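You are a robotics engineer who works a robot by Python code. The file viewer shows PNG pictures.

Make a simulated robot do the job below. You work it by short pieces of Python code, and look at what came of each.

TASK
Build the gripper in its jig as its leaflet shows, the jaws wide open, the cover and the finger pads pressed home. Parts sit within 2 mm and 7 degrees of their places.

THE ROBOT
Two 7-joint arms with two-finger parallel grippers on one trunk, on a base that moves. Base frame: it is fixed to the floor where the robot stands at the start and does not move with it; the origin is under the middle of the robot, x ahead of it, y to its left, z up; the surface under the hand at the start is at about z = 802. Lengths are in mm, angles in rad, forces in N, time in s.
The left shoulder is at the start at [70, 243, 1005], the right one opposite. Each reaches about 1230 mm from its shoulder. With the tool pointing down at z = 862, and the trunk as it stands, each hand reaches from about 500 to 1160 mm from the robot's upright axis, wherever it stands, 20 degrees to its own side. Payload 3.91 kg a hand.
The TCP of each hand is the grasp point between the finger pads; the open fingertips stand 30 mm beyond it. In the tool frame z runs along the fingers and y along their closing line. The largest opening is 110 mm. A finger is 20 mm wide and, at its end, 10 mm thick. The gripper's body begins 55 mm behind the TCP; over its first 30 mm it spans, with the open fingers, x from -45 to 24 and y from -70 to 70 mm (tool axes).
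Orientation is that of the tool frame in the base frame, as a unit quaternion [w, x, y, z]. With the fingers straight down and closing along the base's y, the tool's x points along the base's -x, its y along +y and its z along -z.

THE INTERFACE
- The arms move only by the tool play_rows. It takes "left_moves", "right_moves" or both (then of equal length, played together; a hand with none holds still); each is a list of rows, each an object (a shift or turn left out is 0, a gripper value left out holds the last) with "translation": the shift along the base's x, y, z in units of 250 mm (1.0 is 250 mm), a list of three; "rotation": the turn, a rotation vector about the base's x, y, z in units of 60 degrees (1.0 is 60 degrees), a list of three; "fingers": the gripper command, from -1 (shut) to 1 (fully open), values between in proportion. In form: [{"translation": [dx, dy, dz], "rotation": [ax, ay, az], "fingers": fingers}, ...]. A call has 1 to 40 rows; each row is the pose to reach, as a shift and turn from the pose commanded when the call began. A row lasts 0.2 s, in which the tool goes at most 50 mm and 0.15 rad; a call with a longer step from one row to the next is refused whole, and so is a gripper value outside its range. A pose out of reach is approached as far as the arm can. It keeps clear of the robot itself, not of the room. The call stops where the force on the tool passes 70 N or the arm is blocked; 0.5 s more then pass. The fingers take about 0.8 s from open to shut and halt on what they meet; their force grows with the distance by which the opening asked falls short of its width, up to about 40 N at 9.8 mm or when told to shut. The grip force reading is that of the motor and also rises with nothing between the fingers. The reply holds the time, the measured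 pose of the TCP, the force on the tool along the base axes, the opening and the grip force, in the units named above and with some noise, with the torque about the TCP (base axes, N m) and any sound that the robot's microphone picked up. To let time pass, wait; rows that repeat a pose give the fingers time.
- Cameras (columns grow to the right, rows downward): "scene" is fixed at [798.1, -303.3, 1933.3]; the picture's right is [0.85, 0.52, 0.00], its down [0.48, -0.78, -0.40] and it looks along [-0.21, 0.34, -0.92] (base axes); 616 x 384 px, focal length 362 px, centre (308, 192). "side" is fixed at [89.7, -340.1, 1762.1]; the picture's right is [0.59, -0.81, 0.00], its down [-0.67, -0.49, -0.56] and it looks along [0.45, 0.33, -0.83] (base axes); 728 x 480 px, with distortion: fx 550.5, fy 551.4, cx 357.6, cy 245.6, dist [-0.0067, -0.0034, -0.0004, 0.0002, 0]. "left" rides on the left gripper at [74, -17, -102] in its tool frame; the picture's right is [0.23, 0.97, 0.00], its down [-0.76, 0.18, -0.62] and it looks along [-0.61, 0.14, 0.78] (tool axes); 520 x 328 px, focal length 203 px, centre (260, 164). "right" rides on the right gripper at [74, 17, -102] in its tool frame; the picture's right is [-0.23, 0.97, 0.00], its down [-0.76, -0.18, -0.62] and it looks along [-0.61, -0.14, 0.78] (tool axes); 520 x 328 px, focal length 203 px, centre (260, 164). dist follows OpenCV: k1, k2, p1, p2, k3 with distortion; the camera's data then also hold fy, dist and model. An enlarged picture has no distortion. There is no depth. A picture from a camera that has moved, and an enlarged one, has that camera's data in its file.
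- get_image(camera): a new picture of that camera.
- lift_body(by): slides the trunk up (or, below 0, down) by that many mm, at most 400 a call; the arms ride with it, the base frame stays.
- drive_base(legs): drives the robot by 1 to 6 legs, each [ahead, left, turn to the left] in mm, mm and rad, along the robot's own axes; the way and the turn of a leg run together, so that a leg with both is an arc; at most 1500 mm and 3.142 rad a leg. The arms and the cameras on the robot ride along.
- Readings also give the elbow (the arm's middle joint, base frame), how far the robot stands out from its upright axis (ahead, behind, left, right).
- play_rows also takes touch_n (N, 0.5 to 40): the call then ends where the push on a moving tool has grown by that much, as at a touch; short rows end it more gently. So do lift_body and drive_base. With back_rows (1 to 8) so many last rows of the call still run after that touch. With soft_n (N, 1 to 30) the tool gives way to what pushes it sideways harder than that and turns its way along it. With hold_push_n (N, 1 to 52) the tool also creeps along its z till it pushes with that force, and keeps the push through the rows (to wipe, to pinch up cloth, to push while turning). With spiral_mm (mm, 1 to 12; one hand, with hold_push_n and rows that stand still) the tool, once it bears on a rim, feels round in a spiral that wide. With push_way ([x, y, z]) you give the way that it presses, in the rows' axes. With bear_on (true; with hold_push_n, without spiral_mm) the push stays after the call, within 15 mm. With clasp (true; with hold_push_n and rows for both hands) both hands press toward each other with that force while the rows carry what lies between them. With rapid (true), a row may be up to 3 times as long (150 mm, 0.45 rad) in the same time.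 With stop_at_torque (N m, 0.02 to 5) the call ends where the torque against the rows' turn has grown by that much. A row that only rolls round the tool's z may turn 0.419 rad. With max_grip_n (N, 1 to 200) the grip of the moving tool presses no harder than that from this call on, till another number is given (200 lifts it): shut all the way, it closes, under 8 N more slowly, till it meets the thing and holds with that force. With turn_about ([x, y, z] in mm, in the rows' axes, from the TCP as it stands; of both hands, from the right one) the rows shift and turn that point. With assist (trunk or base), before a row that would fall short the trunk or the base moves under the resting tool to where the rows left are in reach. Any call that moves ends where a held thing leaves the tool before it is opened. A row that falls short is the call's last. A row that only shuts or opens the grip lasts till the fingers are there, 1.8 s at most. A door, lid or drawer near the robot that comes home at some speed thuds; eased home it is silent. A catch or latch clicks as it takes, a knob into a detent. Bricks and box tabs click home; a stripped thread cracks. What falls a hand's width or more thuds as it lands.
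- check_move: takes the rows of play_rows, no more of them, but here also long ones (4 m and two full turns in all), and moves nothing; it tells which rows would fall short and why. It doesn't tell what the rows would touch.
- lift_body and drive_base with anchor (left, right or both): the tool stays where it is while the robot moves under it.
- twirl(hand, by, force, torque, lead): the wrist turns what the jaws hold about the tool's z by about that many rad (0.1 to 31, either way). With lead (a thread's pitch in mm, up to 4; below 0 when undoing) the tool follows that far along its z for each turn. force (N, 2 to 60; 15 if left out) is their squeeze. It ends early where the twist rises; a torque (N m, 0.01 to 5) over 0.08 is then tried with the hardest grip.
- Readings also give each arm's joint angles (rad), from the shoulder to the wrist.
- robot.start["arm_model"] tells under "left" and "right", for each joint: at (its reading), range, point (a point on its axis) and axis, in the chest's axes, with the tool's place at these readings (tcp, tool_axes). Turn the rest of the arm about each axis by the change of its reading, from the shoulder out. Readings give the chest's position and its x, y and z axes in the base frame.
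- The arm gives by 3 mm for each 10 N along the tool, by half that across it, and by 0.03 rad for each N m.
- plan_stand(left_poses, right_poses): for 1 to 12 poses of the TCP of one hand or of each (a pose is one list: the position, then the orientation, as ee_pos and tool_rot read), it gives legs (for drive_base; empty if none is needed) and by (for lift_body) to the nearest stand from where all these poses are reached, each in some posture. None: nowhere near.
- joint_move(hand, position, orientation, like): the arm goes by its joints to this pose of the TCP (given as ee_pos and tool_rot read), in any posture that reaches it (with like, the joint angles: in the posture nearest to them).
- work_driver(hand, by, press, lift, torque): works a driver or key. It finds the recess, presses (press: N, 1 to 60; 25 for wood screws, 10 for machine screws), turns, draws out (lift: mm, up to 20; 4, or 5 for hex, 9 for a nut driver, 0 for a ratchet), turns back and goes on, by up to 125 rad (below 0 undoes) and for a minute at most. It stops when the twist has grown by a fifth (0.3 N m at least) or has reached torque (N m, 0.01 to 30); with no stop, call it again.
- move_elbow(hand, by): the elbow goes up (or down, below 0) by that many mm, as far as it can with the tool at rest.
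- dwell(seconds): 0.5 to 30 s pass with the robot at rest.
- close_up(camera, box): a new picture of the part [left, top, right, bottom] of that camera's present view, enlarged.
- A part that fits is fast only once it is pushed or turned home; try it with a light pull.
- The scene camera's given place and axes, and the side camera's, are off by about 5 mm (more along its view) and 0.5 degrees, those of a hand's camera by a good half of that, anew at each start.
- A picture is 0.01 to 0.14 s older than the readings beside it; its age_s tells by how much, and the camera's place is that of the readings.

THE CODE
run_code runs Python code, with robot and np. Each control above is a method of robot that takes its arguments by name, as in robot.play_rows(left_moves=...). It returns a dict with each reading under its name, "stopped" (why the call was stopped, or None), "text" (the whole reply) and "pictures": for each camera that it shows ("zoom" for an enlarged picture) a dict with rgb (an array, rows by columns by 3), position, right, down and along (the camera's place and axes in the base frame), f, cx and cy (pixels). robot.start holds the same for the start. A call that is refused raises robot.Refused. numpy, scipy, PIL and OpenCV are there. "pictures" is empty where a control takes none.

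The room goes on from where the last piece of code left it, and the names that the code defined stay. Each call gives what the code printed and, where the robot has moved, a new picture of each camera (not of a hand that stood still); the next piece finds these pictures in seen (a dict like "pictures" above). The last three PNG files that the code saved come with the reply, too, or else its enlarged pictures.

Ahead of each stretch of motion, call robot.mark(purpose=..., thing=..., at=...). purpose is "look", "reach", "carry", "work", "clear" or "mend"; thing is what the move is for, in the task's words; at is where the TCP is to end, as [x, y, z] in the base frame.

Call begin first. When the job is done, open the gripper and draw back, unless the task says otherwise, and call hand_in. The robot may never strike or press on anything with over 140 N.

Request:
begin()

```text
The code runs in /workdir/runs/start0.
clock: 0.0
left_ee_pos: [585.8, 262.0, 1139.8]
left_tool_rot: [-0.001, 0.0, 1.0, 0.001]
left_contact_force: [-0.1, -0.4, -0.1]
left_ft_torque: [-0.03, 0.01, 0.02]
left_opening: 110.2
left_finger_force: 0.0
left_joint angles: [1.841, 0.965, -1.189, 2.054, -1.126, 2.011, -1.922]
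left_elbow: [388.1, 669.6, 1110.4]
right_ee_pos: [835.9, -297.1, 1086.9]
right_tool_rot: [-0.001, 0.0, 1.0, 0.0]
right_contact_force: [0.5, 0.5, -0.4]
right_ft_torque: [0.02, 0.02, -0.04]
right_opening: 110.0
right_finger_force: 0.0
right_joint angles: [1.682, 0.759, -1.201, 1.518, -1.513, 2.014, -2.354]
right_elbow: [483.5, -589.3, 1062.8]
trunk travel left (down, up): [-450.0, 490.0]
robot x, y, heading: [-2.6, -1.3, -0.001]
stands out: [903.0, 270.0, 759.0, 685.0]
chest position: [8.9, 0.5, 1003.4]
chest axes: [[1.0, 0.0, -0.0095], [0.0, 1.0, -0.0003], [0.0095, 0.0003, 1.0]]
at 0 s; pictures: scene, right, left, side
```

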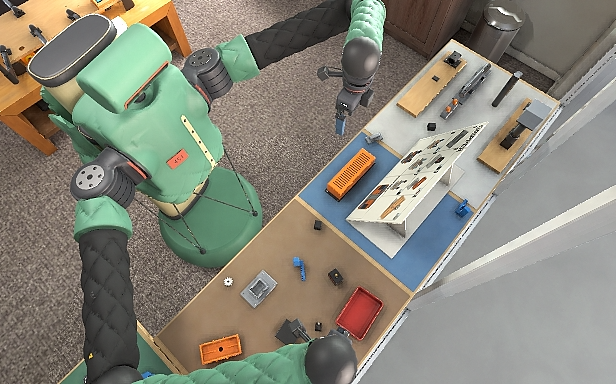

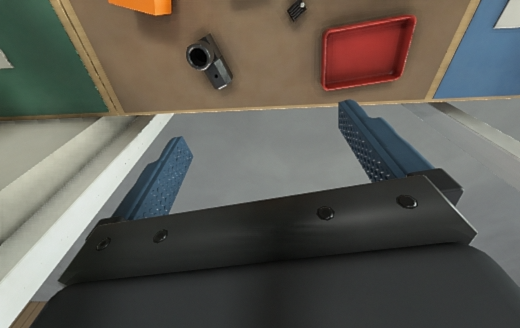

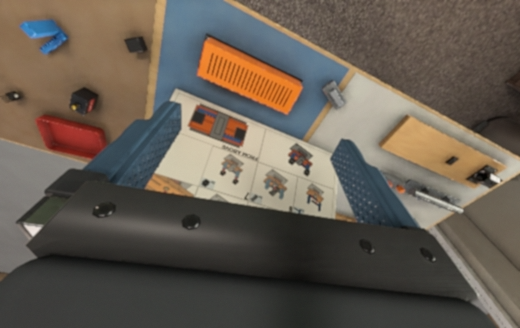

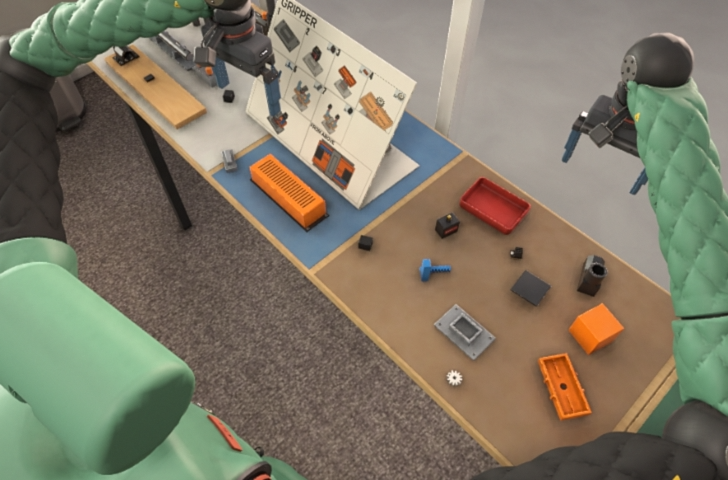

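```python
from PIL import Image
import json
def save(p,name):
    Image.fromarray(np.asarray(p['rgb']).astype(np.uint8)).save(name)
def zoom(cam,box,name):
    r=robot.close_up(camera=cam,box=box)
    p=r['pictures']['zoom']
    save(p,name)
    return p
print(robot.start.keys())
z1=zoom('side',[240,0,430,215],'a.png')
print(z1['rgb'].shape, {k:v for k,v in z1.items() if k!='rgb'})
z2=zoom('scene',[340,110,500,240],'b.png')
z3=zoom('left',[140,80,350,230],'c.png')
```

```text
dict_keys(['stopped', 'text', 'clock', 'left_ee_pos', 'left_tool_rot', 'left_contact_force', 'left_ft_torque', 'left_opening', 'left_finger_force', 'left_joint angles', 'left_elbow', 'right_ee_pos', 'right_tool_rot', 'right_contact_force', 'right_ft_torque', 'right_opening', 'right_finger_force', 'right_joint angles', 'right_elbow', 'trunk travel left (down, up)', 'robot x, y, heading', 'stands out', 'chest position', 'chest axes', 'pictures', 'arm_model'])
(479, 728, 3) {'position': array([  89.7, -340.1, 1762.1]), 'right': array([ 0.5925, -0.8055,  0.    ]), 'down': array([-0.6651, -0.4893, -0.5641]), 'along': array([ 0.4544,  0.3343, -0.8257]), 'f': 1226.3, 'cx': 414.3, 'cy': 546.9, 'age_s': 0.088}
at 0 s; pictures: a.png, b.png, c.png
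```

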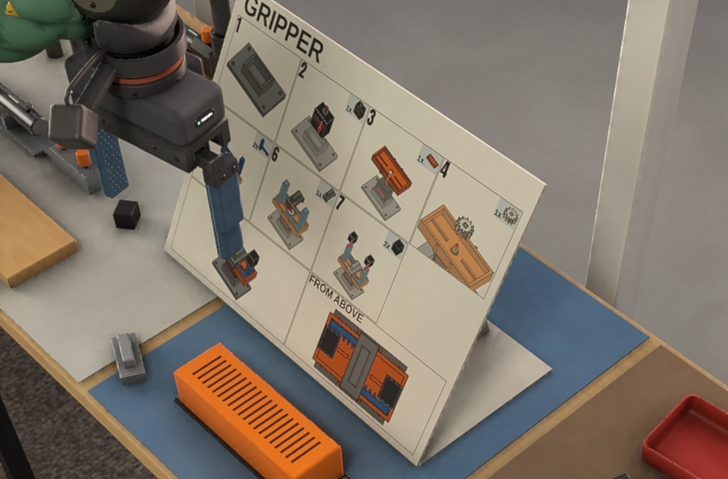

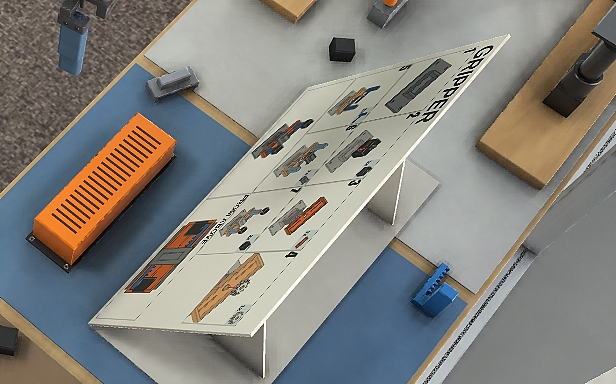

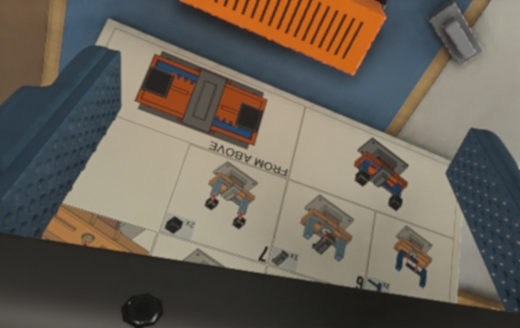

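```python
z1=zoom('side',[265,10,385,90],'a.png')
z2=zoom('side',[300,55,420,135],'b.png')
z3=zoom('side',[275,115,395,195],'c.png')
```

```text
at 0 s; pictures: a.png, b.png, c.png
```

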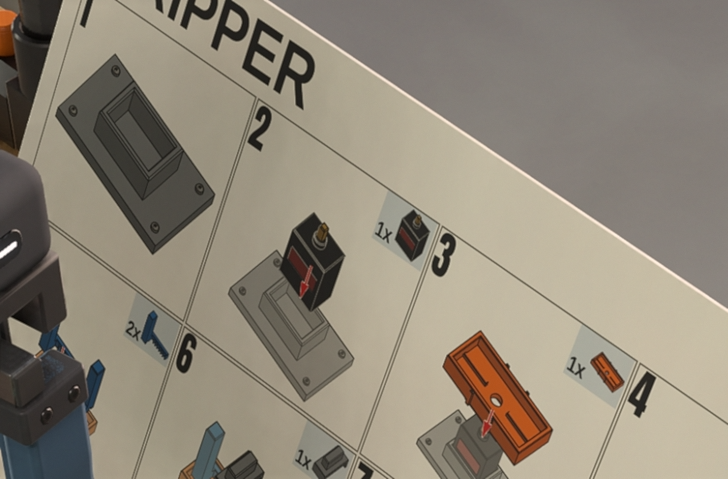

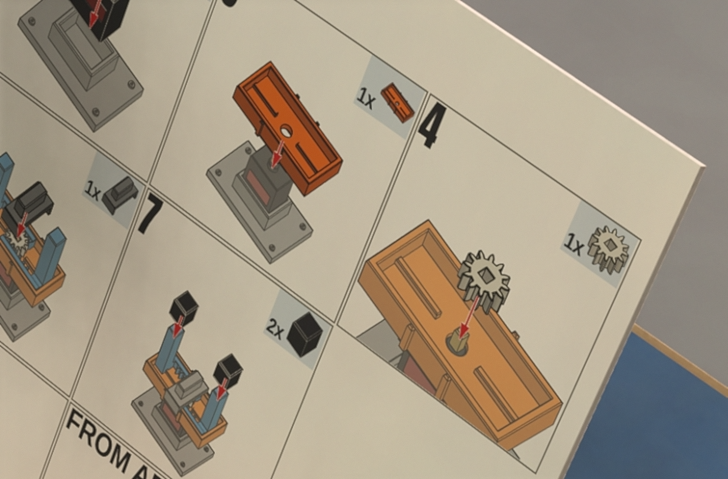

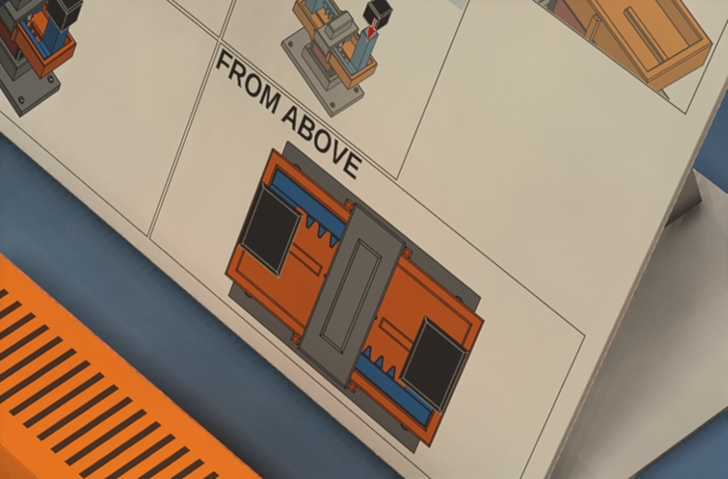

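```python
z1=zoom('side',[410,290,530,400],'a.png')
z2=zoom('side',[410,200,540,290],'b.png')
z3=zoom('side',[505,310,665,425],'c.png')
```

```text
at 0 s; pictures: a.png, b.png, c.png
```

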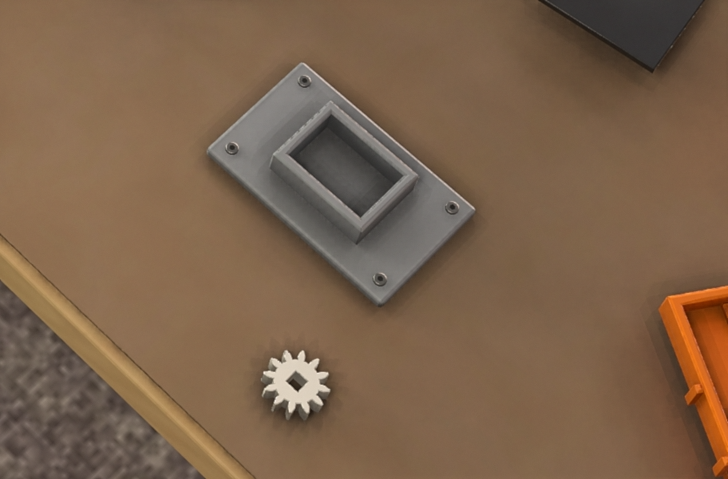

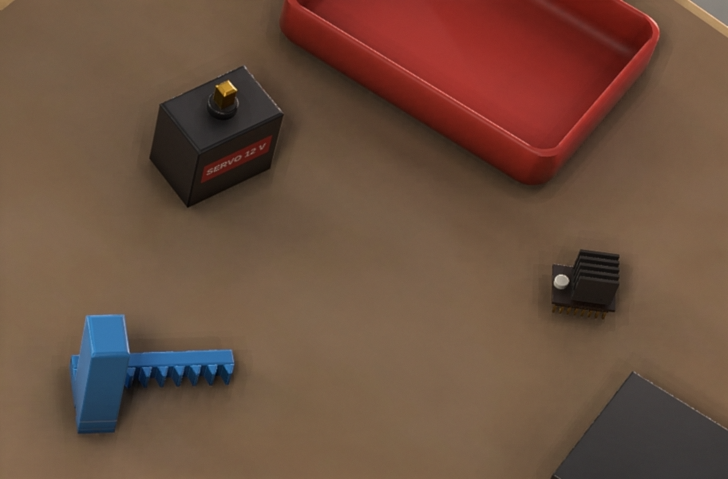

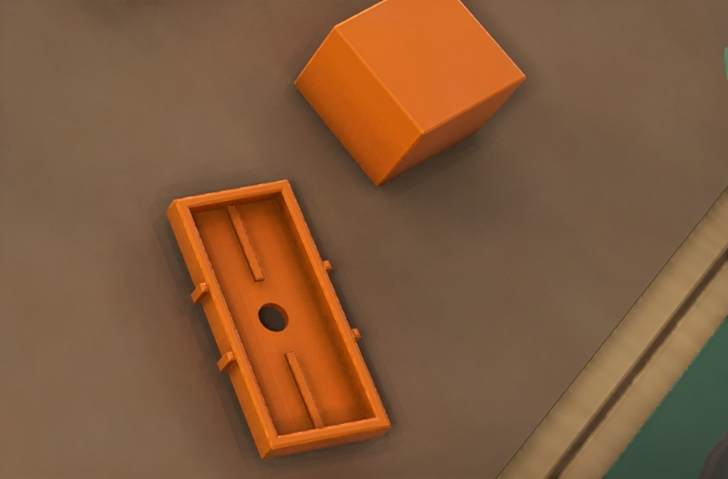

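```python
z1=zoom('scene',[190,200,400,384],'a.png')
z2=zoom('scene',[420,170,500,230],'b.png')
z3=zoom('side',[245,70,365,150],'c.png')
```

```text
at 0 s; pictures: a.png, b.png, c.png
```

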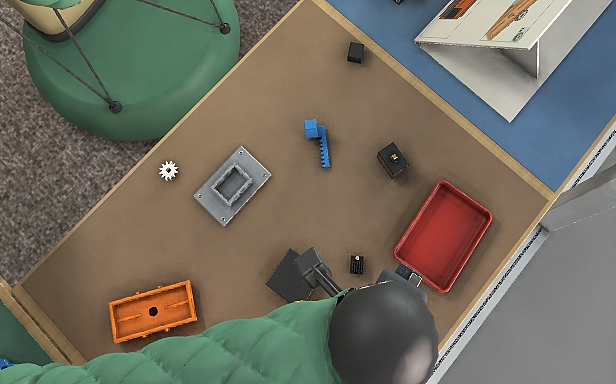

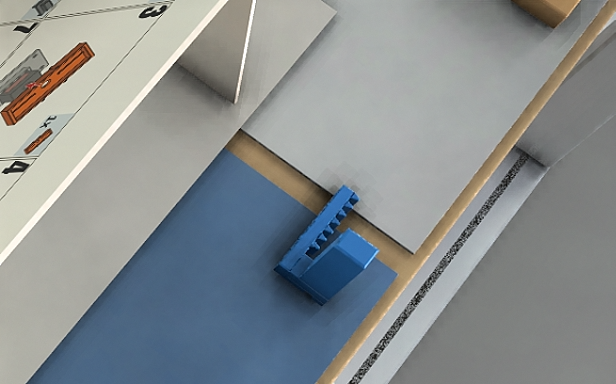

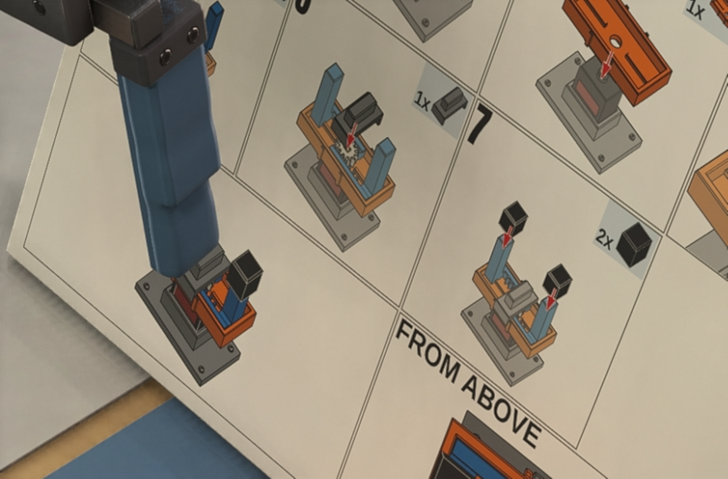

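```python
import cv2
Z={}
def zc(cam,cx,cy,name=None,mag=6):
    W,H={'side':(728,480),'scene':(616,384),'left':(520,328),'right':(520,328)}[cam]
    w=W/mag;h=H/mag
    l=min(max(cx-w/2,0),W-w);t=min(max(cy-h/2,0),H-h)
    r=robot.close_up(camera=cam,box=[int(round(l)),int(round(t)),int(round(l+w)),int(round(t+h))])
    p=r['pictures']['zoom']
    if name:
        Z[name]=p; save(p,name+'.png')
    return p
def ray(p,u,v):
    d=np.array(p['right'])*(u-p['cx'])/p['f']+np.array(p['down'])*(v-p['cy'])/p.get('fy',p['f'])+np.array(p['along'])
    return np.array(p['position'],float),d/np.linalg.norm(d)
def onz(p,u,v,z):
    o,d=ray(p,u,v); return o+d*(z-o[2])/d[2]
def proj(p,X):
    X=np.atleast_2d(X)-np.array(p['position'])
    a=X@np.array(p['along'])
    return np.stack([p['cx']+p['f']*(X@np.array(p['right']))/a,p['cy']+p.get('fy',p['f'])*(X@np.array(p['down']))/a],-1)
def tri(*obs):
    A=np.zeros((3,3));b=np.zeros(3);R=[]
    for p,u,v in obs:
        o,d=ray(p,u,v);M=np.eye(3)-np.outer(d,d);A+=M;b+=M@o;R.append((o,M))
    X=np.linalg.solve(A,b)
    return X,[round(float(np.linalg.norm(M@(X-o))),2) for o,M in R]
np.set_printoptions(precision=2,suppress=True,linewidth=160)
zc('scene',258,288,'sc_jig');zc('scene',315,270,'sc_jaw');zc('scene',221,350,'sc_house')
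```

```text
at 0 s; pictures: sc_jig.png, sc_jaw.png, sc_house.png
```

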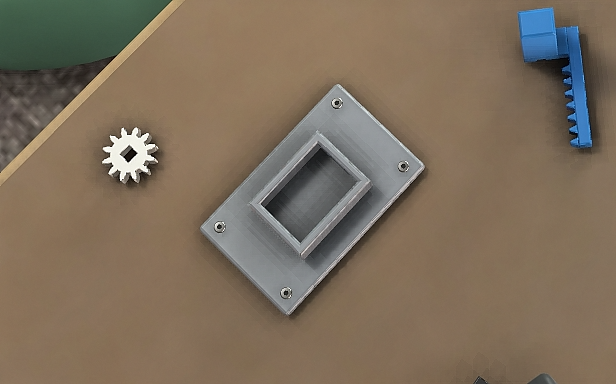

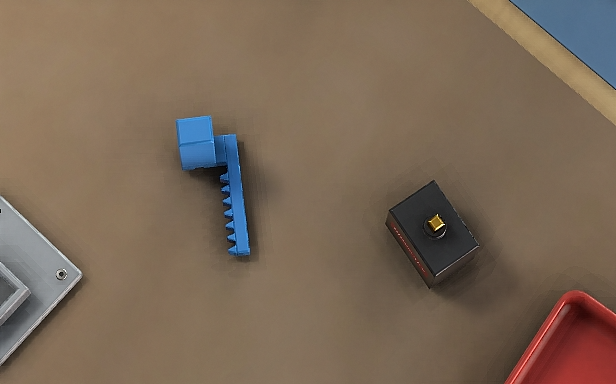

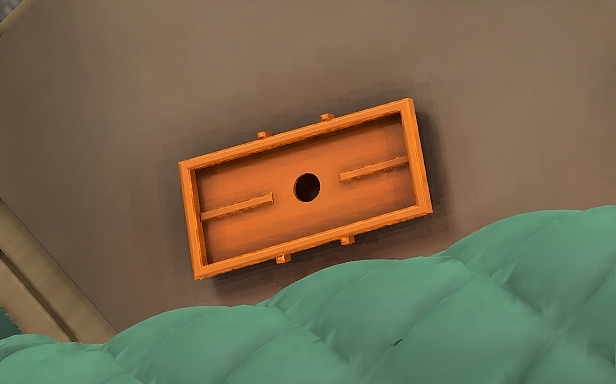

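```python
zc('side',228,135,'sd_cover',mag=5);zc('scene',400,130,'sc_cover');zc('side',385,255,'sd_pad')
```

```text
at 0 s; pictures: sd_cover.png, sc_cover.png, sd_pad.png
```

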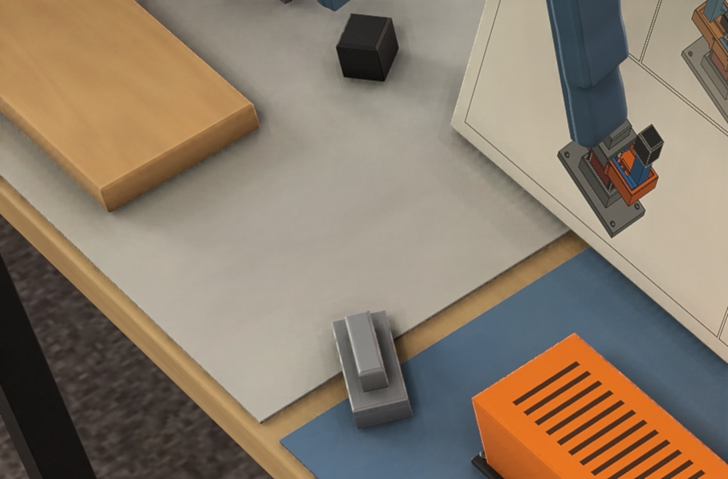

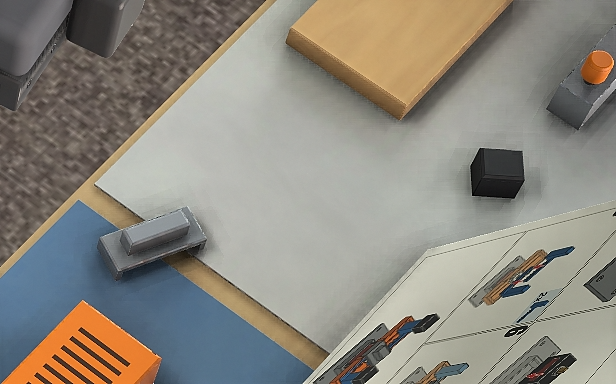

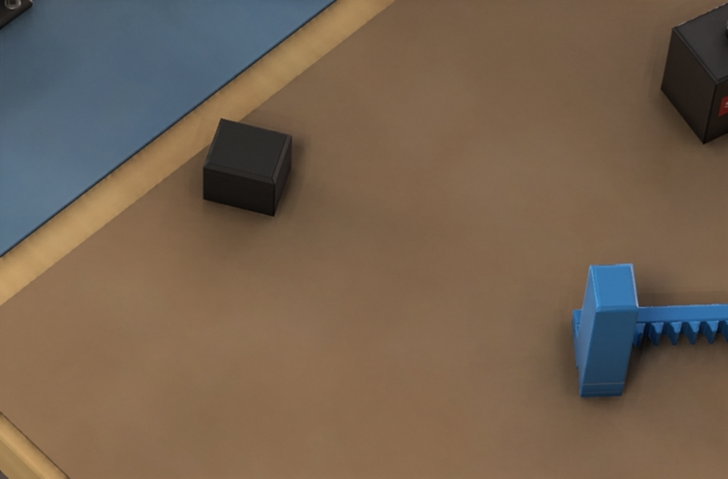

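```python
S=robot.start['pictures']
print({k:(v if k!='rgb' else None) for k,v in S['side'].items()})
pa=zoom('side',[240,0,430,215],'a.png'); pb=zoom('scene',[340,110,500,240],'b.png')
TR,e1=tri((pa,545,184),(pb,251,335)); BR,e2=tri((pa,419,464),(pb,90,324)); 
print(TR,e1,BR,e2)
BL=onz(pa,164,250,BR[2]);print(BL)
ex=(BR-BL); ey=(BR-TR)
print(np.linalg.norm(ex),np.linalg.norm(ey),ex@ey/np.linalg.norm(ex)/np.linalg.norm(ey))
TL=TR-ex
sc=5.0
Wd=int(np.linalg.norm(ex)*sc);Hd=int(np.linalg.norm(ey)*sc)
uu,vv=np.meshgrid(np.linspace(0,1,Wd),np.linspace(0,1,Hd))
P=TL+uu[...,None]*ex+vv[...,None]*ey
out=np.zeros((Hd,Wd,3),np.uint8)
for cx in (290,380):
  for cy in (40,105,170):
    p=zc('side',cx,cy)
    q=proj(p,P.reshape(-1,3)).reshape(Hd,Wd,2).astype(np.float32)
    m=(q[...,0]>2)&(q[...,0]<725)&(q[...,1]>2)&(q[...,1]<476)
    w=cv2.remap(np.asarray(p['rgb']).astype(np.uint8),q[...,0],q[...,1],cv2.INTER_CUBIC)
    out[m]=w[m]
LEAF=out
print(out.shape)
Image.fromarray(out).save('leaf.png')
```

```text
{'position': array([  89.7, -340.1, 1762.1]), 'right': array([ 0.59, -0.81,  0.  ]), 'down': array([-0.67, -0.49, -0.56]), 'along': array([ 0.45,  0.33, -0.83]), 'f': 550.5, 'cx': 357.6, 'cy': 245.6, 'fy': 551.4, 'dist': array([-0.01, -0.  , -0.  ,  0.  ,  0.  ]), 'model': 'radial', 'age_s': 0.088, 'rgb': None}
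[ 843.97   71.34 1065.62] [3.79, 3.79] [699.35  99.47 804.57] [3.07, 3.07]
[776.79 517.46 804.57]
425.09809978514323 299.7572606882694 -0.004394415444448853
(1498, 2125, 3)
at 0 s; pictures: a.png, b.png
```

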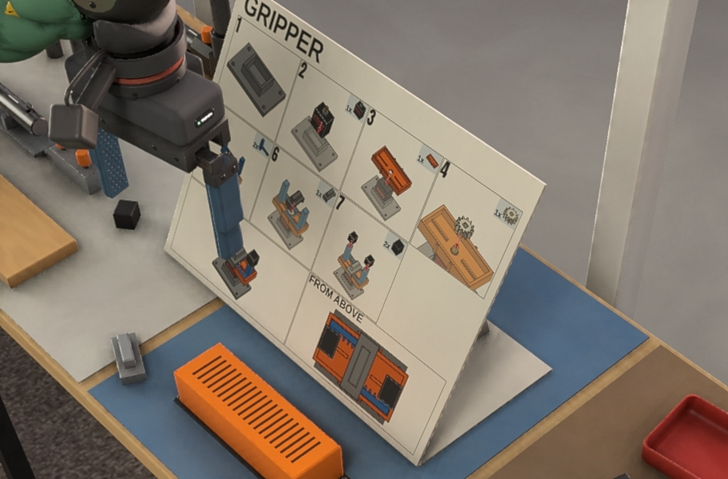

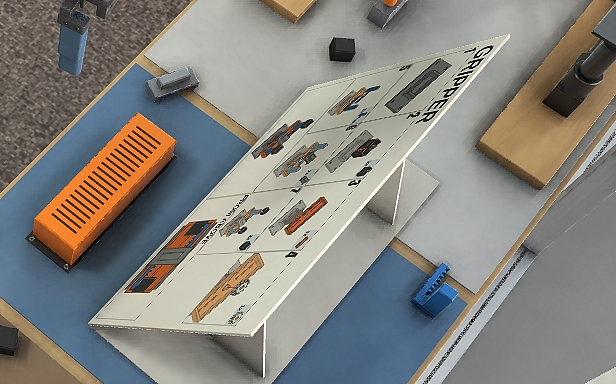

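View /workdir/runs/start0/leaf.png

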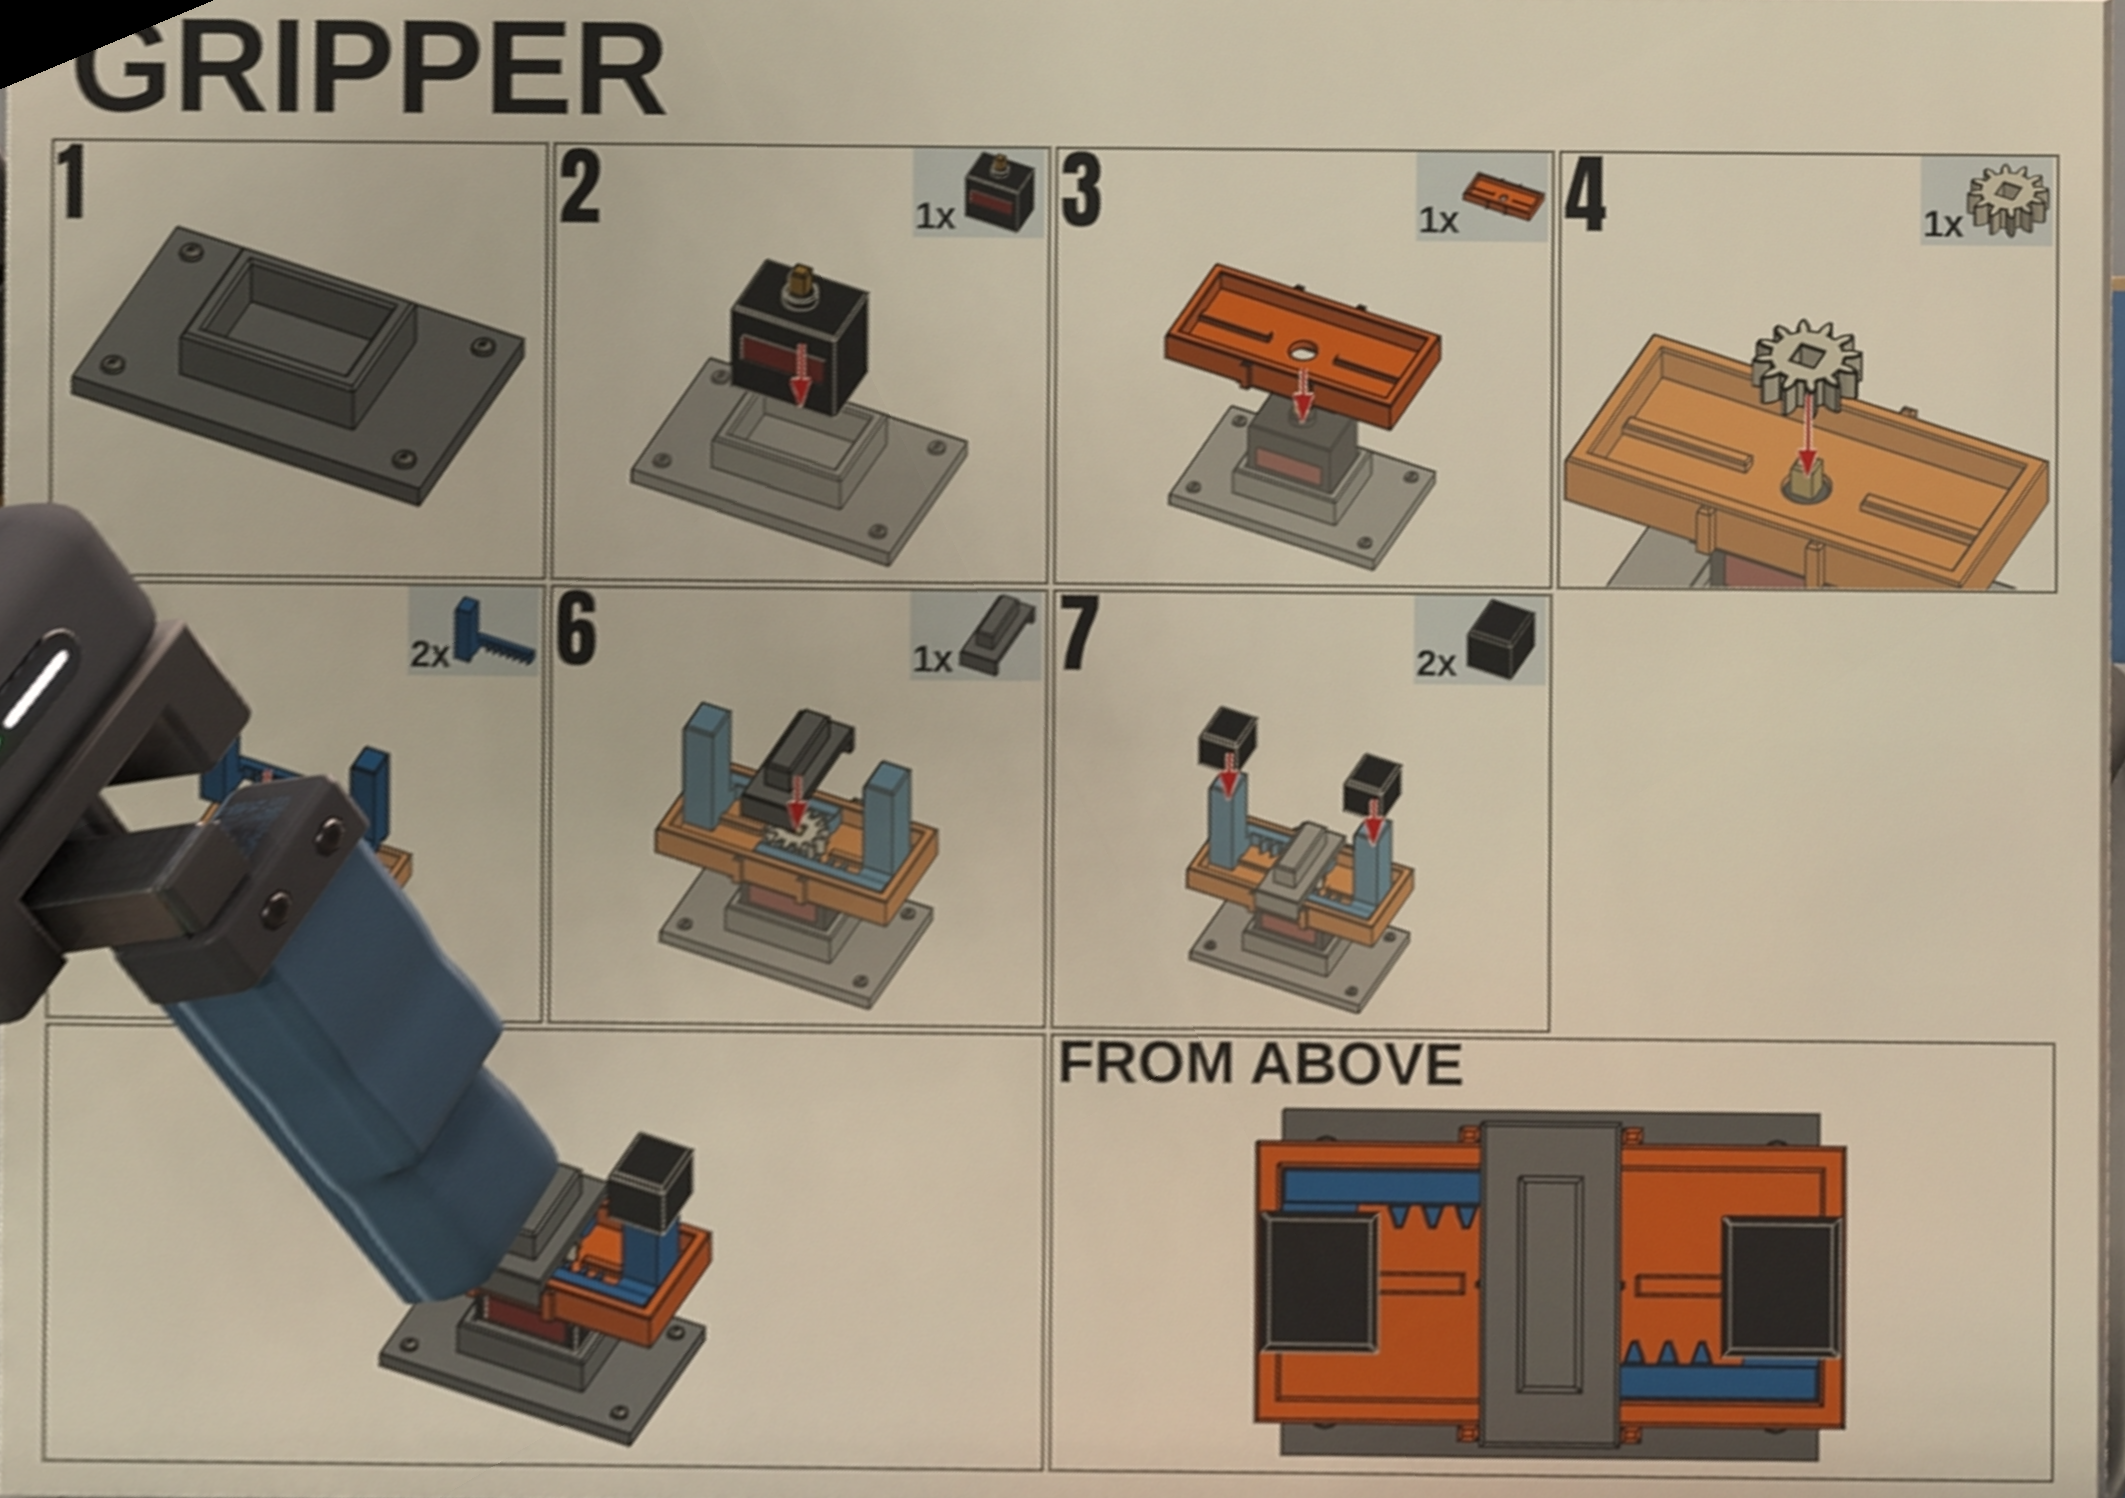

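```python
zc('side',465,348,'sd_jig');zc('side',455,248,'sd_jaw');zc('side',565,385,'sd_house')
```

```text
at 0 s; pictures: sd_jig.png, sd_jaw.png, sd_house.png
```

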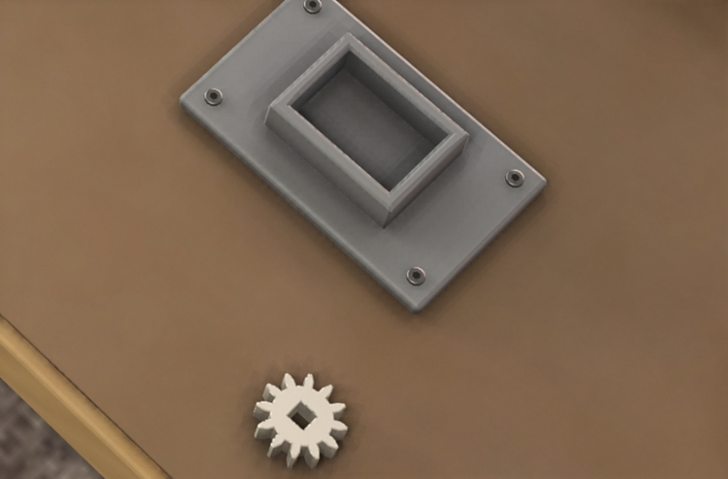

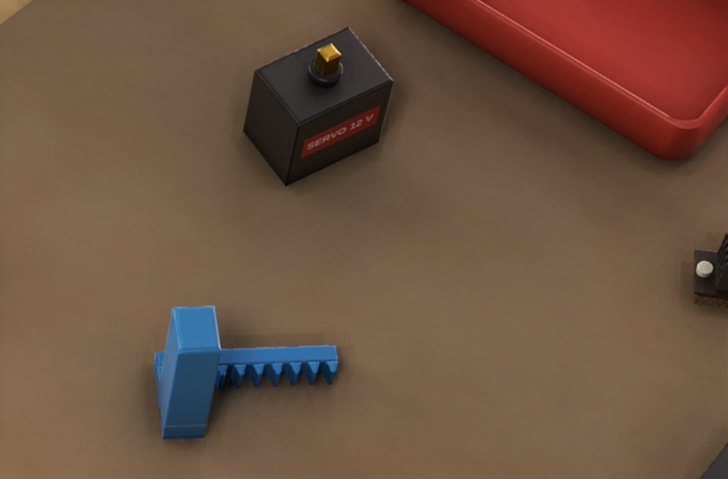

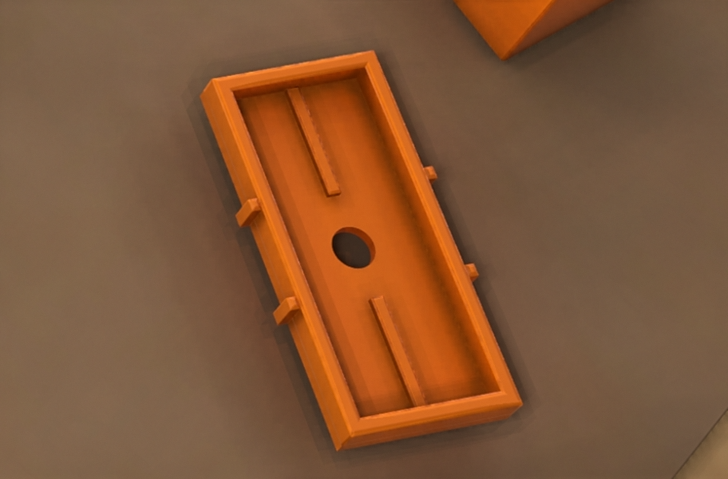

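```python
C=[ # name, scene zoom, uv, side zoom, uv
('screw+y-x','sc_jig',(337,103),'sd_jig',(213,96)),
('screw+y+x','sc_jig',(403,166),'sd_jig',(312,5)),
('screw-y+x','sc_jig',(286,293),'sd_jig',(514,177)),
('screw-y-x','sc_jig',(219,227),'sd_jig',(416,275)),
('pock+y-x','sc_jig',(318,130),'sd_jig',(270,104)),
('pock+y+x','sc_jig',(371,181),'sd_jig',(349,32)),
('pock-y+x','sc_jig',(303,255),'sd_jig',(469,135)),
('pock-y-x','sc_jig',(251,203),'sd_jig',(390,208)),
('gear','sc_jig',(129,154),'sd_jig',(302,416)),
('shaft','sc_jaw',(436,221),'sd_jaw',(329,53)),
('sv1','sc_jaw',(388,210),'sd_jaw',(255,70)),
('sv2','sc_jaw',(434,180),'sd_jaw',(349,27)),
('sv3','sc_jaw',(480,245),'sd_jaw',(393,81)),
('sv4','sc_jaw',(435,277),'sd_jaw',(299,124)),
('sv4b','sc_jaw',(430,288),'sd_jaw',(286,185)),
('jawtop1','sc_jaw',(177,119),'sd_jaw',(178,351)),
('h1','sc_house',(412,98),'sd_house',(214,78)),
('h2','sc_house',(431,212),'sd_house',(374,51)),
('h3','sc_house',(195,279),'sd_house',(522,404)),
('h4','sc_house',(179,162),'sd_house',(352,432)),
('hole','sc_house',(307,187),'sd_house',(354,247)),
]
for n,a,ua,b,ub in C:
    X,e=tri((Z[a],*ua),(Z[b],*ub)); print(n,X,e)
for k in ('left','right'):
    print({kk:(v if kk!='rgb' else None) for kk,v in S[k].items()})
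print(robot.start['arm_model'])
```

```text
screw+y-x [ 564.58 -189.53  802.71] [2.5, 2.5]
screw+y+x [ 611.67 -198.43  803.5 ] [2.4, 2.4]
screw-y+x [ 596.64 -281.26  803.42] [2.14, 2.14]
screw-y-x [ 549.24 -272.69  803.01] [2.17, 2.17]
pock+y-x [ 566.71 -207.37  815.25] [2.26, 2.26]
pock+y+x [ 603.99 -214.46  815.03] [2.08, 2.08]
pock-y+x [ 595.34 -262.77  814.07] [1.44, 1.44]
pock-y-x [ 558.58 -255.41  814.26] [1.73, 1.73]
gear [ 488.6  -267.38  802.83] [2.07, 2.07]
shaft [763.07 -83.77 850.06] [2.45, 2.45]
sv1 [738.47 -80.41 854.31] [14.33, 14.33]
sv2 [754.33 -82.78 881.09] [6.78, 6.78]
sv3 [788.06 -88.52 820.97] [9.17, 9.17]
sv4 [773.46 -85.79 789.31] [13.41, 13.41]
sv4b [773.36 -85.66 750.77] [13.09, 13.09]
jawtop1 [ 626.7  -108.2   852.49] [2.68, 2.68]
h1 [ 606.94 -373.73  817.68] [0.79, 0.79]
h2 [ 644.01 -409.49  818.18] [0.73, 0.73]
h3 [ 567.48 -489.89  818.4 ] [0.82, 0.82]
h4 [ 530.16 -453.83  819.79] [1.15, 1.15]
hole [ 586.46 -431.94  810.39] [1.08, 1.08]
{'position': array([ 511.4,  245.1, 1243.7]), 'right': array([-0.23,  0.97,  0.  ]), 'down': array([0.76, 0.18, 0.62]), 'along': array([ 0.61,  0.14, -0.78]), 'f': 203.0, 'cx': 260.0, 'cy': 164.0, 'age_s': 0.022, 'rgb': None}
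{'position': array([ 761.6, -280.1, 1189.5]), 'right': array([ 0.23,  0.97, -0.  ]), 'down': array([ 0.76, -0.18,  0.62]), 'along': array([ 0.61, -0.14, -0.78]), 'f': 203.0, 'cx': 260.0, 'cy': 164.0, 'age_s': 0.049, 'rgb': None}
{'left': {'at': [1.84045, 0.96569, -1.18805, 2.05373, -1.12626, 2.01097, -1.92248], 'range': [[-1.15192, 2.96706], [-0.40143, 2.56563], [-2.56563, 2.56563], [0.03491, 2.51327], [-2.86234, 2.86234], [-2.00713, 2.00713], [-3.00197, 3.00197]], 'point': [[60.5, 155.6, 1.4], [60.5, 242.2, 1.4], [149.2, 375.6, 26.9], [379.6, 667.4, 107.4], [457.0, 549.7, 191.2], [560.4, 261.4, 337.6], [561.4, 261.4, 282.6]], 'axis': [[0.0, -1.0, -0.0003], [-0.2755, -0.0003, 0.9613], [-0.5468, -0.8224, -0.157], [0.5509, -0.2122, -0.8071], [-0.3045, 0.8493, -0.4312], [0.9384, 0.3451, 0.0169], [-0.0179, -0.0004, 0.9998]], 'slides': [False, False, False, False, False, False, False], 'tcp': [563.8, 261.4, 147.6], 'tool_axes': [[-0.9998, -0.0007, -0.0179], [-0.0007, 1.0, 0.0004], [0.0179, 0.0004, -0.9998]]}, 'right': {'at': [1.68285, 0.75922, -1.20166, 1.51861, -1.51285, 2.01394, -2.35497], 'range': [[-1.15192, 2.96706], [-0.40143, 2.56563], [-2.56563, 2.56563], [0.03491, 2.51327], [-2.86234, 2.86234], [-2.00713, 2.00713], [-3.00197, 3.00197]], 'point': [[60.5, -156.2, 1.3], [60.5, -242.8, 1.3], [177.3, -354.5, 15.5], [471.9, -590.0, 64.9], [598.1, -514.6, 137.6], [812.0, -297.5, 287.1], [813.0, -297.5, 232.1]], 'axis': [[0.0, -1.0, -0.0003], [0.1213, 0.0003, -0.9926], [0.72, -0.6884, 0.0878], [-0.3597, -0.262, 0.8955], [0.6302, 0.6396, 0.4402], [-0.7078, 0.7063, -0.0129], [0.0181, -0.0001, -0.9998]], 'slides': [False, False, False, False, False, False, False], 'tcp': [815.5, -297.5, 97.1], 'tool_axes': [[-0.9998, 0.0001, -0.0181], [0.0001, 1.0, -0.0001], [0.0181, -0.0001, -0.9998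]]}}
at 0 s; pictures: none, as the robot has not moved
```

```python
zc('side',605,160,'sd_rf');zc('side',250,85,'sd_lf');zc('scene',345,110,'sc_lf')
from scipy.spatial.transform import Rotation as Rot
def q2R(q): return Rot.from_quat([q[1],q[2],q[3],q[0]]).as_matrix()
st=robot.start
for h,n in (('right','sd_rf'),('left','sd_lf'),('left','sc_lf')):
    R=q2R(st[h+'_tool_rot']);t=np.array(st[h+'_ee_pos'])
    pts=np.array([[sx*10,sy*yy,30] for sy in (-1,1) for yy in (55,65) for sx in (-1,1)])
    print(n,np.c_[pts,proj(Z[n],pts@R.T+t)])
```

```text
sd_rf [[-10.   -55.    30.   515.19 395.72]
 [ 10.   -55.    30.   488.98 439.74]
 [-10.   -65.    30.   549.75 411.84]
 [ 10.   -65.    30.   523.79 456.19]
 [-10.    55.    30.   150.96 225.75]
 [ 10.    55.    30.   122.27 266.44]
 [-10.    65.    30.   119.23 210.95]
 [ 10.    65.    30.    90.34 251.35]]
sd_lf [[-10.   -55.    30.   520.02 381.01]
 [ 10.   -55.    30.   474.1  419.33]
 [-10.   -65.    30.   546.17 395.11]
 [ 10.   -65.    30.   500.34 433.7 ]
 [-10.    55.    30.   244.03 232.17]
 [ 10.    55.    30.   197.25 267.67]
 [-10.    65.    30.   219.95 219.18]
 [ 10.    65.    30.   173.11 254.44]]
sc_lf [[-10.   -55.    30.   299.01 310.47]
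 [ 10.   -55.    30.   260.21 290.62]
 [-10.   -65.    30.   288.   326.69]
 [ 10.   -65.    30.   249.11 306.71]
 [-10.    55.    30.   415.31 139.2 ]
 [ 10.    55.    30.   377.46 120.79]
 [-10.    65.    30.   425.46 124.26]
 [ 10.    65.    30.   387.69 105.97]]
at 0 s; pictures: sd_rf.png, sd_lf.png, sc_lf.png
```

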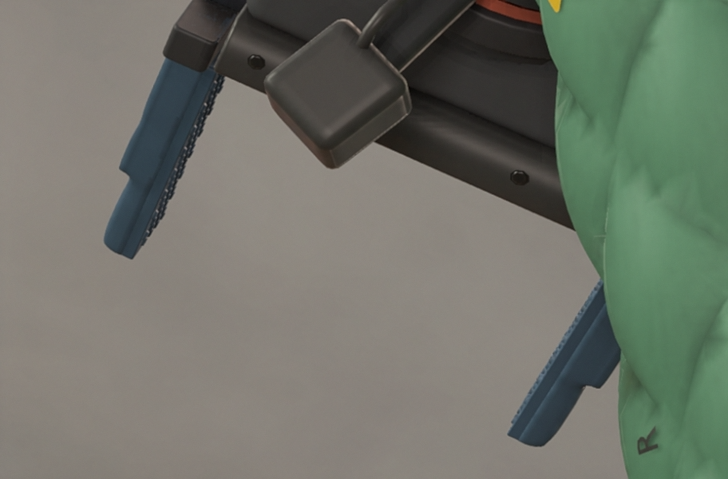

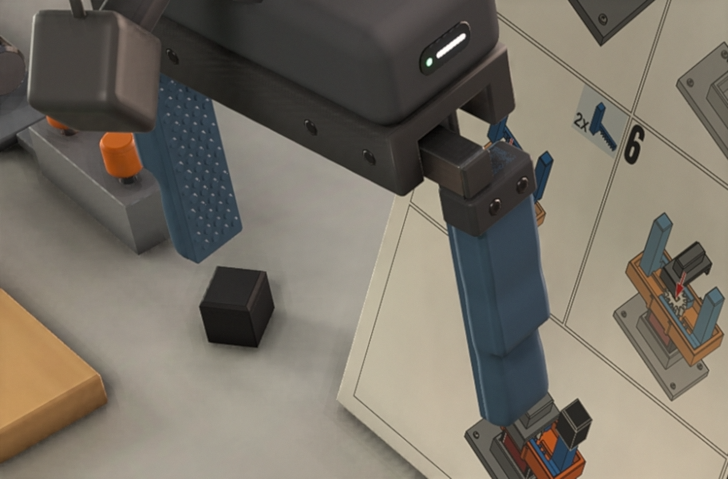

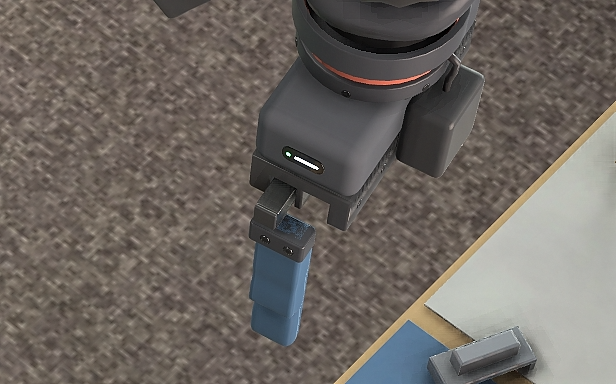

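```python
zc('right',175,160,'r_f1',mag=4);zc('right',365,125,'r_f2',mag=4);zc('left',70,70,'l_parts',mag=3)
for h,n in (('right','r_f1'),('right','r_f2')):
    R=q2R(st[h+'_tool_rot']);t=np.array(st[h+'_ee_pos'])
    pts=np.array([[sx*10,sy*yy,30] for sy in (-1,1) for yy in (55,65) for sx in (-1,1)])
    print(n,np.c_[pts,proj(Z[n],pts@R.T+t)])
print({k:v for k,v in Z['r_f1'].items() if k!='rgb'})
np.set_printoptions(precision=4)
print(Z['r_f1']['right'],Z['r_f1']['down'],Z['r_f1']['along'])
np.set_printoptions(precision=2)
```

```text
r_f1 [[-10.   -55.    30.   349.33 152.54]
 [ 10.   -55.    30.   305.34  69.5 ]
 [-10.   -65.    30.   303.95 161.4 ]
 [ 10.   -65.    30.   256.79  79.83]
 [-10.    55.    30.   905.29  43.96]
 [ 10.    55.    30.   905.51 -58.11]
 [-10.    65.    30.   961.64  32.96]
 [ 10.    65.    30.   966.89 -71.16]]
r_f2 [[ -10.    -55.     30.   -410.67  292.54]
 [  10.    -55.     30.   -454.66  209.5 ]
 [ -10.    -65.     30.   -456.05  301.4 ]
 [  10.    -65.     30.   -503.21  219.83]
 [ -10.     55.     30.    145.29  183.96]
 [  10.     55.     30.    145.51   81.89]
 [ -10.     65.     30.    201.64  172.96]
 [  10.     65.     30.    206.89   68.84]]
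{'position': array([ 761.6, -280.1, 1189.5]), 'right': array([ 0.23,  0.97, -0.  ]), 'down': array([ 0.76, -0.18,  0.62]), 'along': array([ 0.61, -0.14, -0.78]), 'f': 812.1, 'cx': 600.0, 'cy': 180.0, 'age_s': 0.049}
[ 0.2266  0.974  -0.0007] [ 0.7624 -0.1769  0.6224] [ 0.6061 -0.1416 -0.7827]
at 0 s; pictures: r_f1.png, r_f2.png, l_parts.png
```

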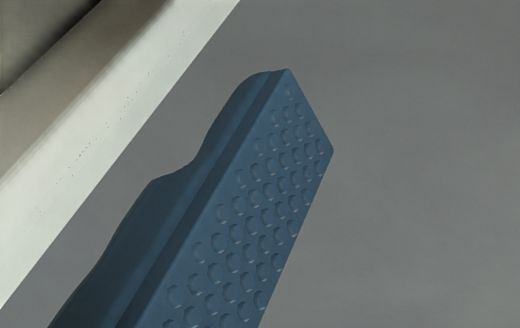

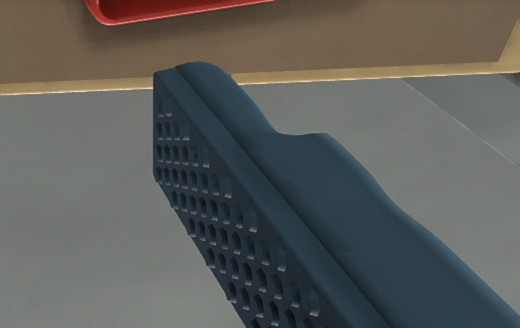

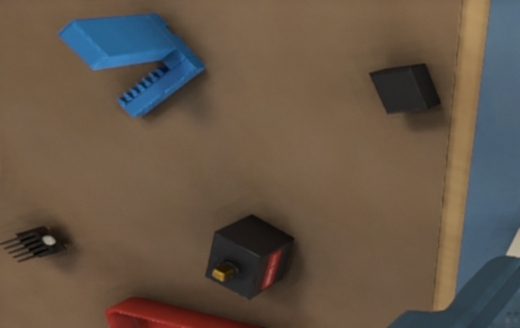

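```python
from PIL import ImageDraw
def crops(items,name,half=30,mag=5,cols=4):
    # items: (zoomname,u,v)
    tiles=[]
    for n,u,v in items:
        im=Image.fromarray(np.asarray(Z[n]['rgb']).astype(np.uint8))
        u0=int(round(u))-half;v0=int(round(v))-half
        t=im.crop((u0,v0,u0+2*half,v0+2*half)).resize((2*half*mag,2*half*mag),Image.BICUBIC)
        d=ImageDraw.Draw(t)
        x=(u-u0)*mag;y=(v-v0)*mag
        for a,b in (((x-14,y),(x-4,y)),((x+4,y),(x+14,y)),((x,y-14),(x,y-4)),((x,y+4),(x,y+14))): d.line([a,b],fill=(0,255,0))
        d.text((2,2),f"{n} {u:.1f},{v:.1f}",fill=(255,255,0))
        tiles.append(t)
    w=2*half*mag
    o=Image.new('RGB',(w*cols,w*((len(tiles)+cols-1)//cols)))
    for i,t in enumerate(tiles): o.paste(t,((i%cols)*w,(i//cols)*w))
    o.save(name)
zc('left',335,95,'l_cover',mag=6);zc('left',90,100,'l_servo',mag=6);zc('left',175,115,'l_f1');zc('left',345,150,'l_f2')
zc('left',125,45,'l_pad');zc('left',45,35,'l_jaw');zc('right',365,55,'r_tray',mag=4)
def montage(names,out,cols=2):
    ims=[Image.fromarray(np.asarray(Z[n]['rgb']).astype(np.uint8)) for n in names]
    w=max(i.width for i in ims);h=max(i.height for i in ims)
    o=Image.new('RGB',(w*cols,h*((len(ims)+cols-1)//cols)))
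    for i,t in enumerate(ims): o.paste(t,((i%cols)*w,(i//cols)*h))
    o.save(out)
save(Z['l_cover'],'a.png');save(Z['l_servo'],'b.png');save(Z['l_pad'],'c.png')
```

```text
at 0 s; pictures: a.png, b.png, c.png
```

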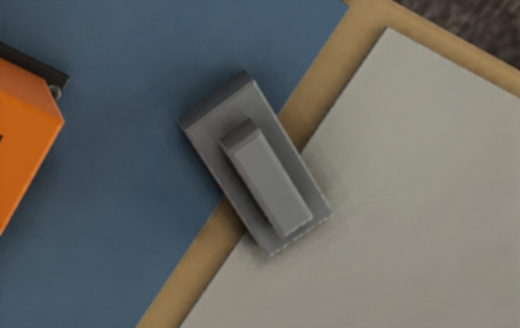

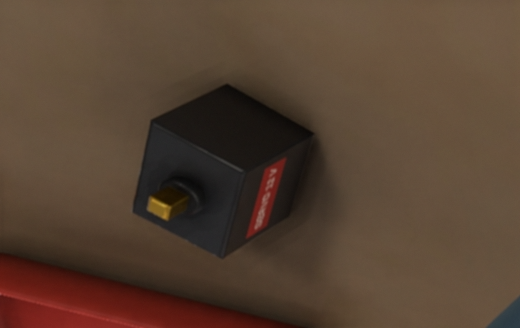

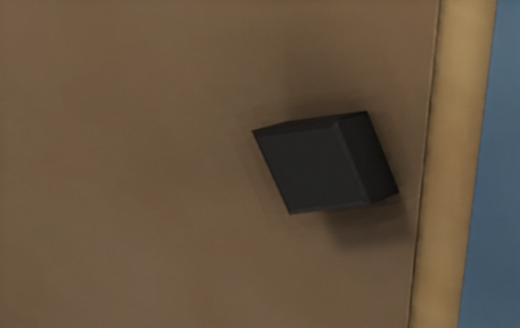

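```python
zc('scene',463,207,'sc_jaw2');save(Z['l_f1'],'a.png');save(Z['l_f2'],'b.png')
```

```text
at 0 s; pictures: sc_jaw2.png, a.png, b.png
```

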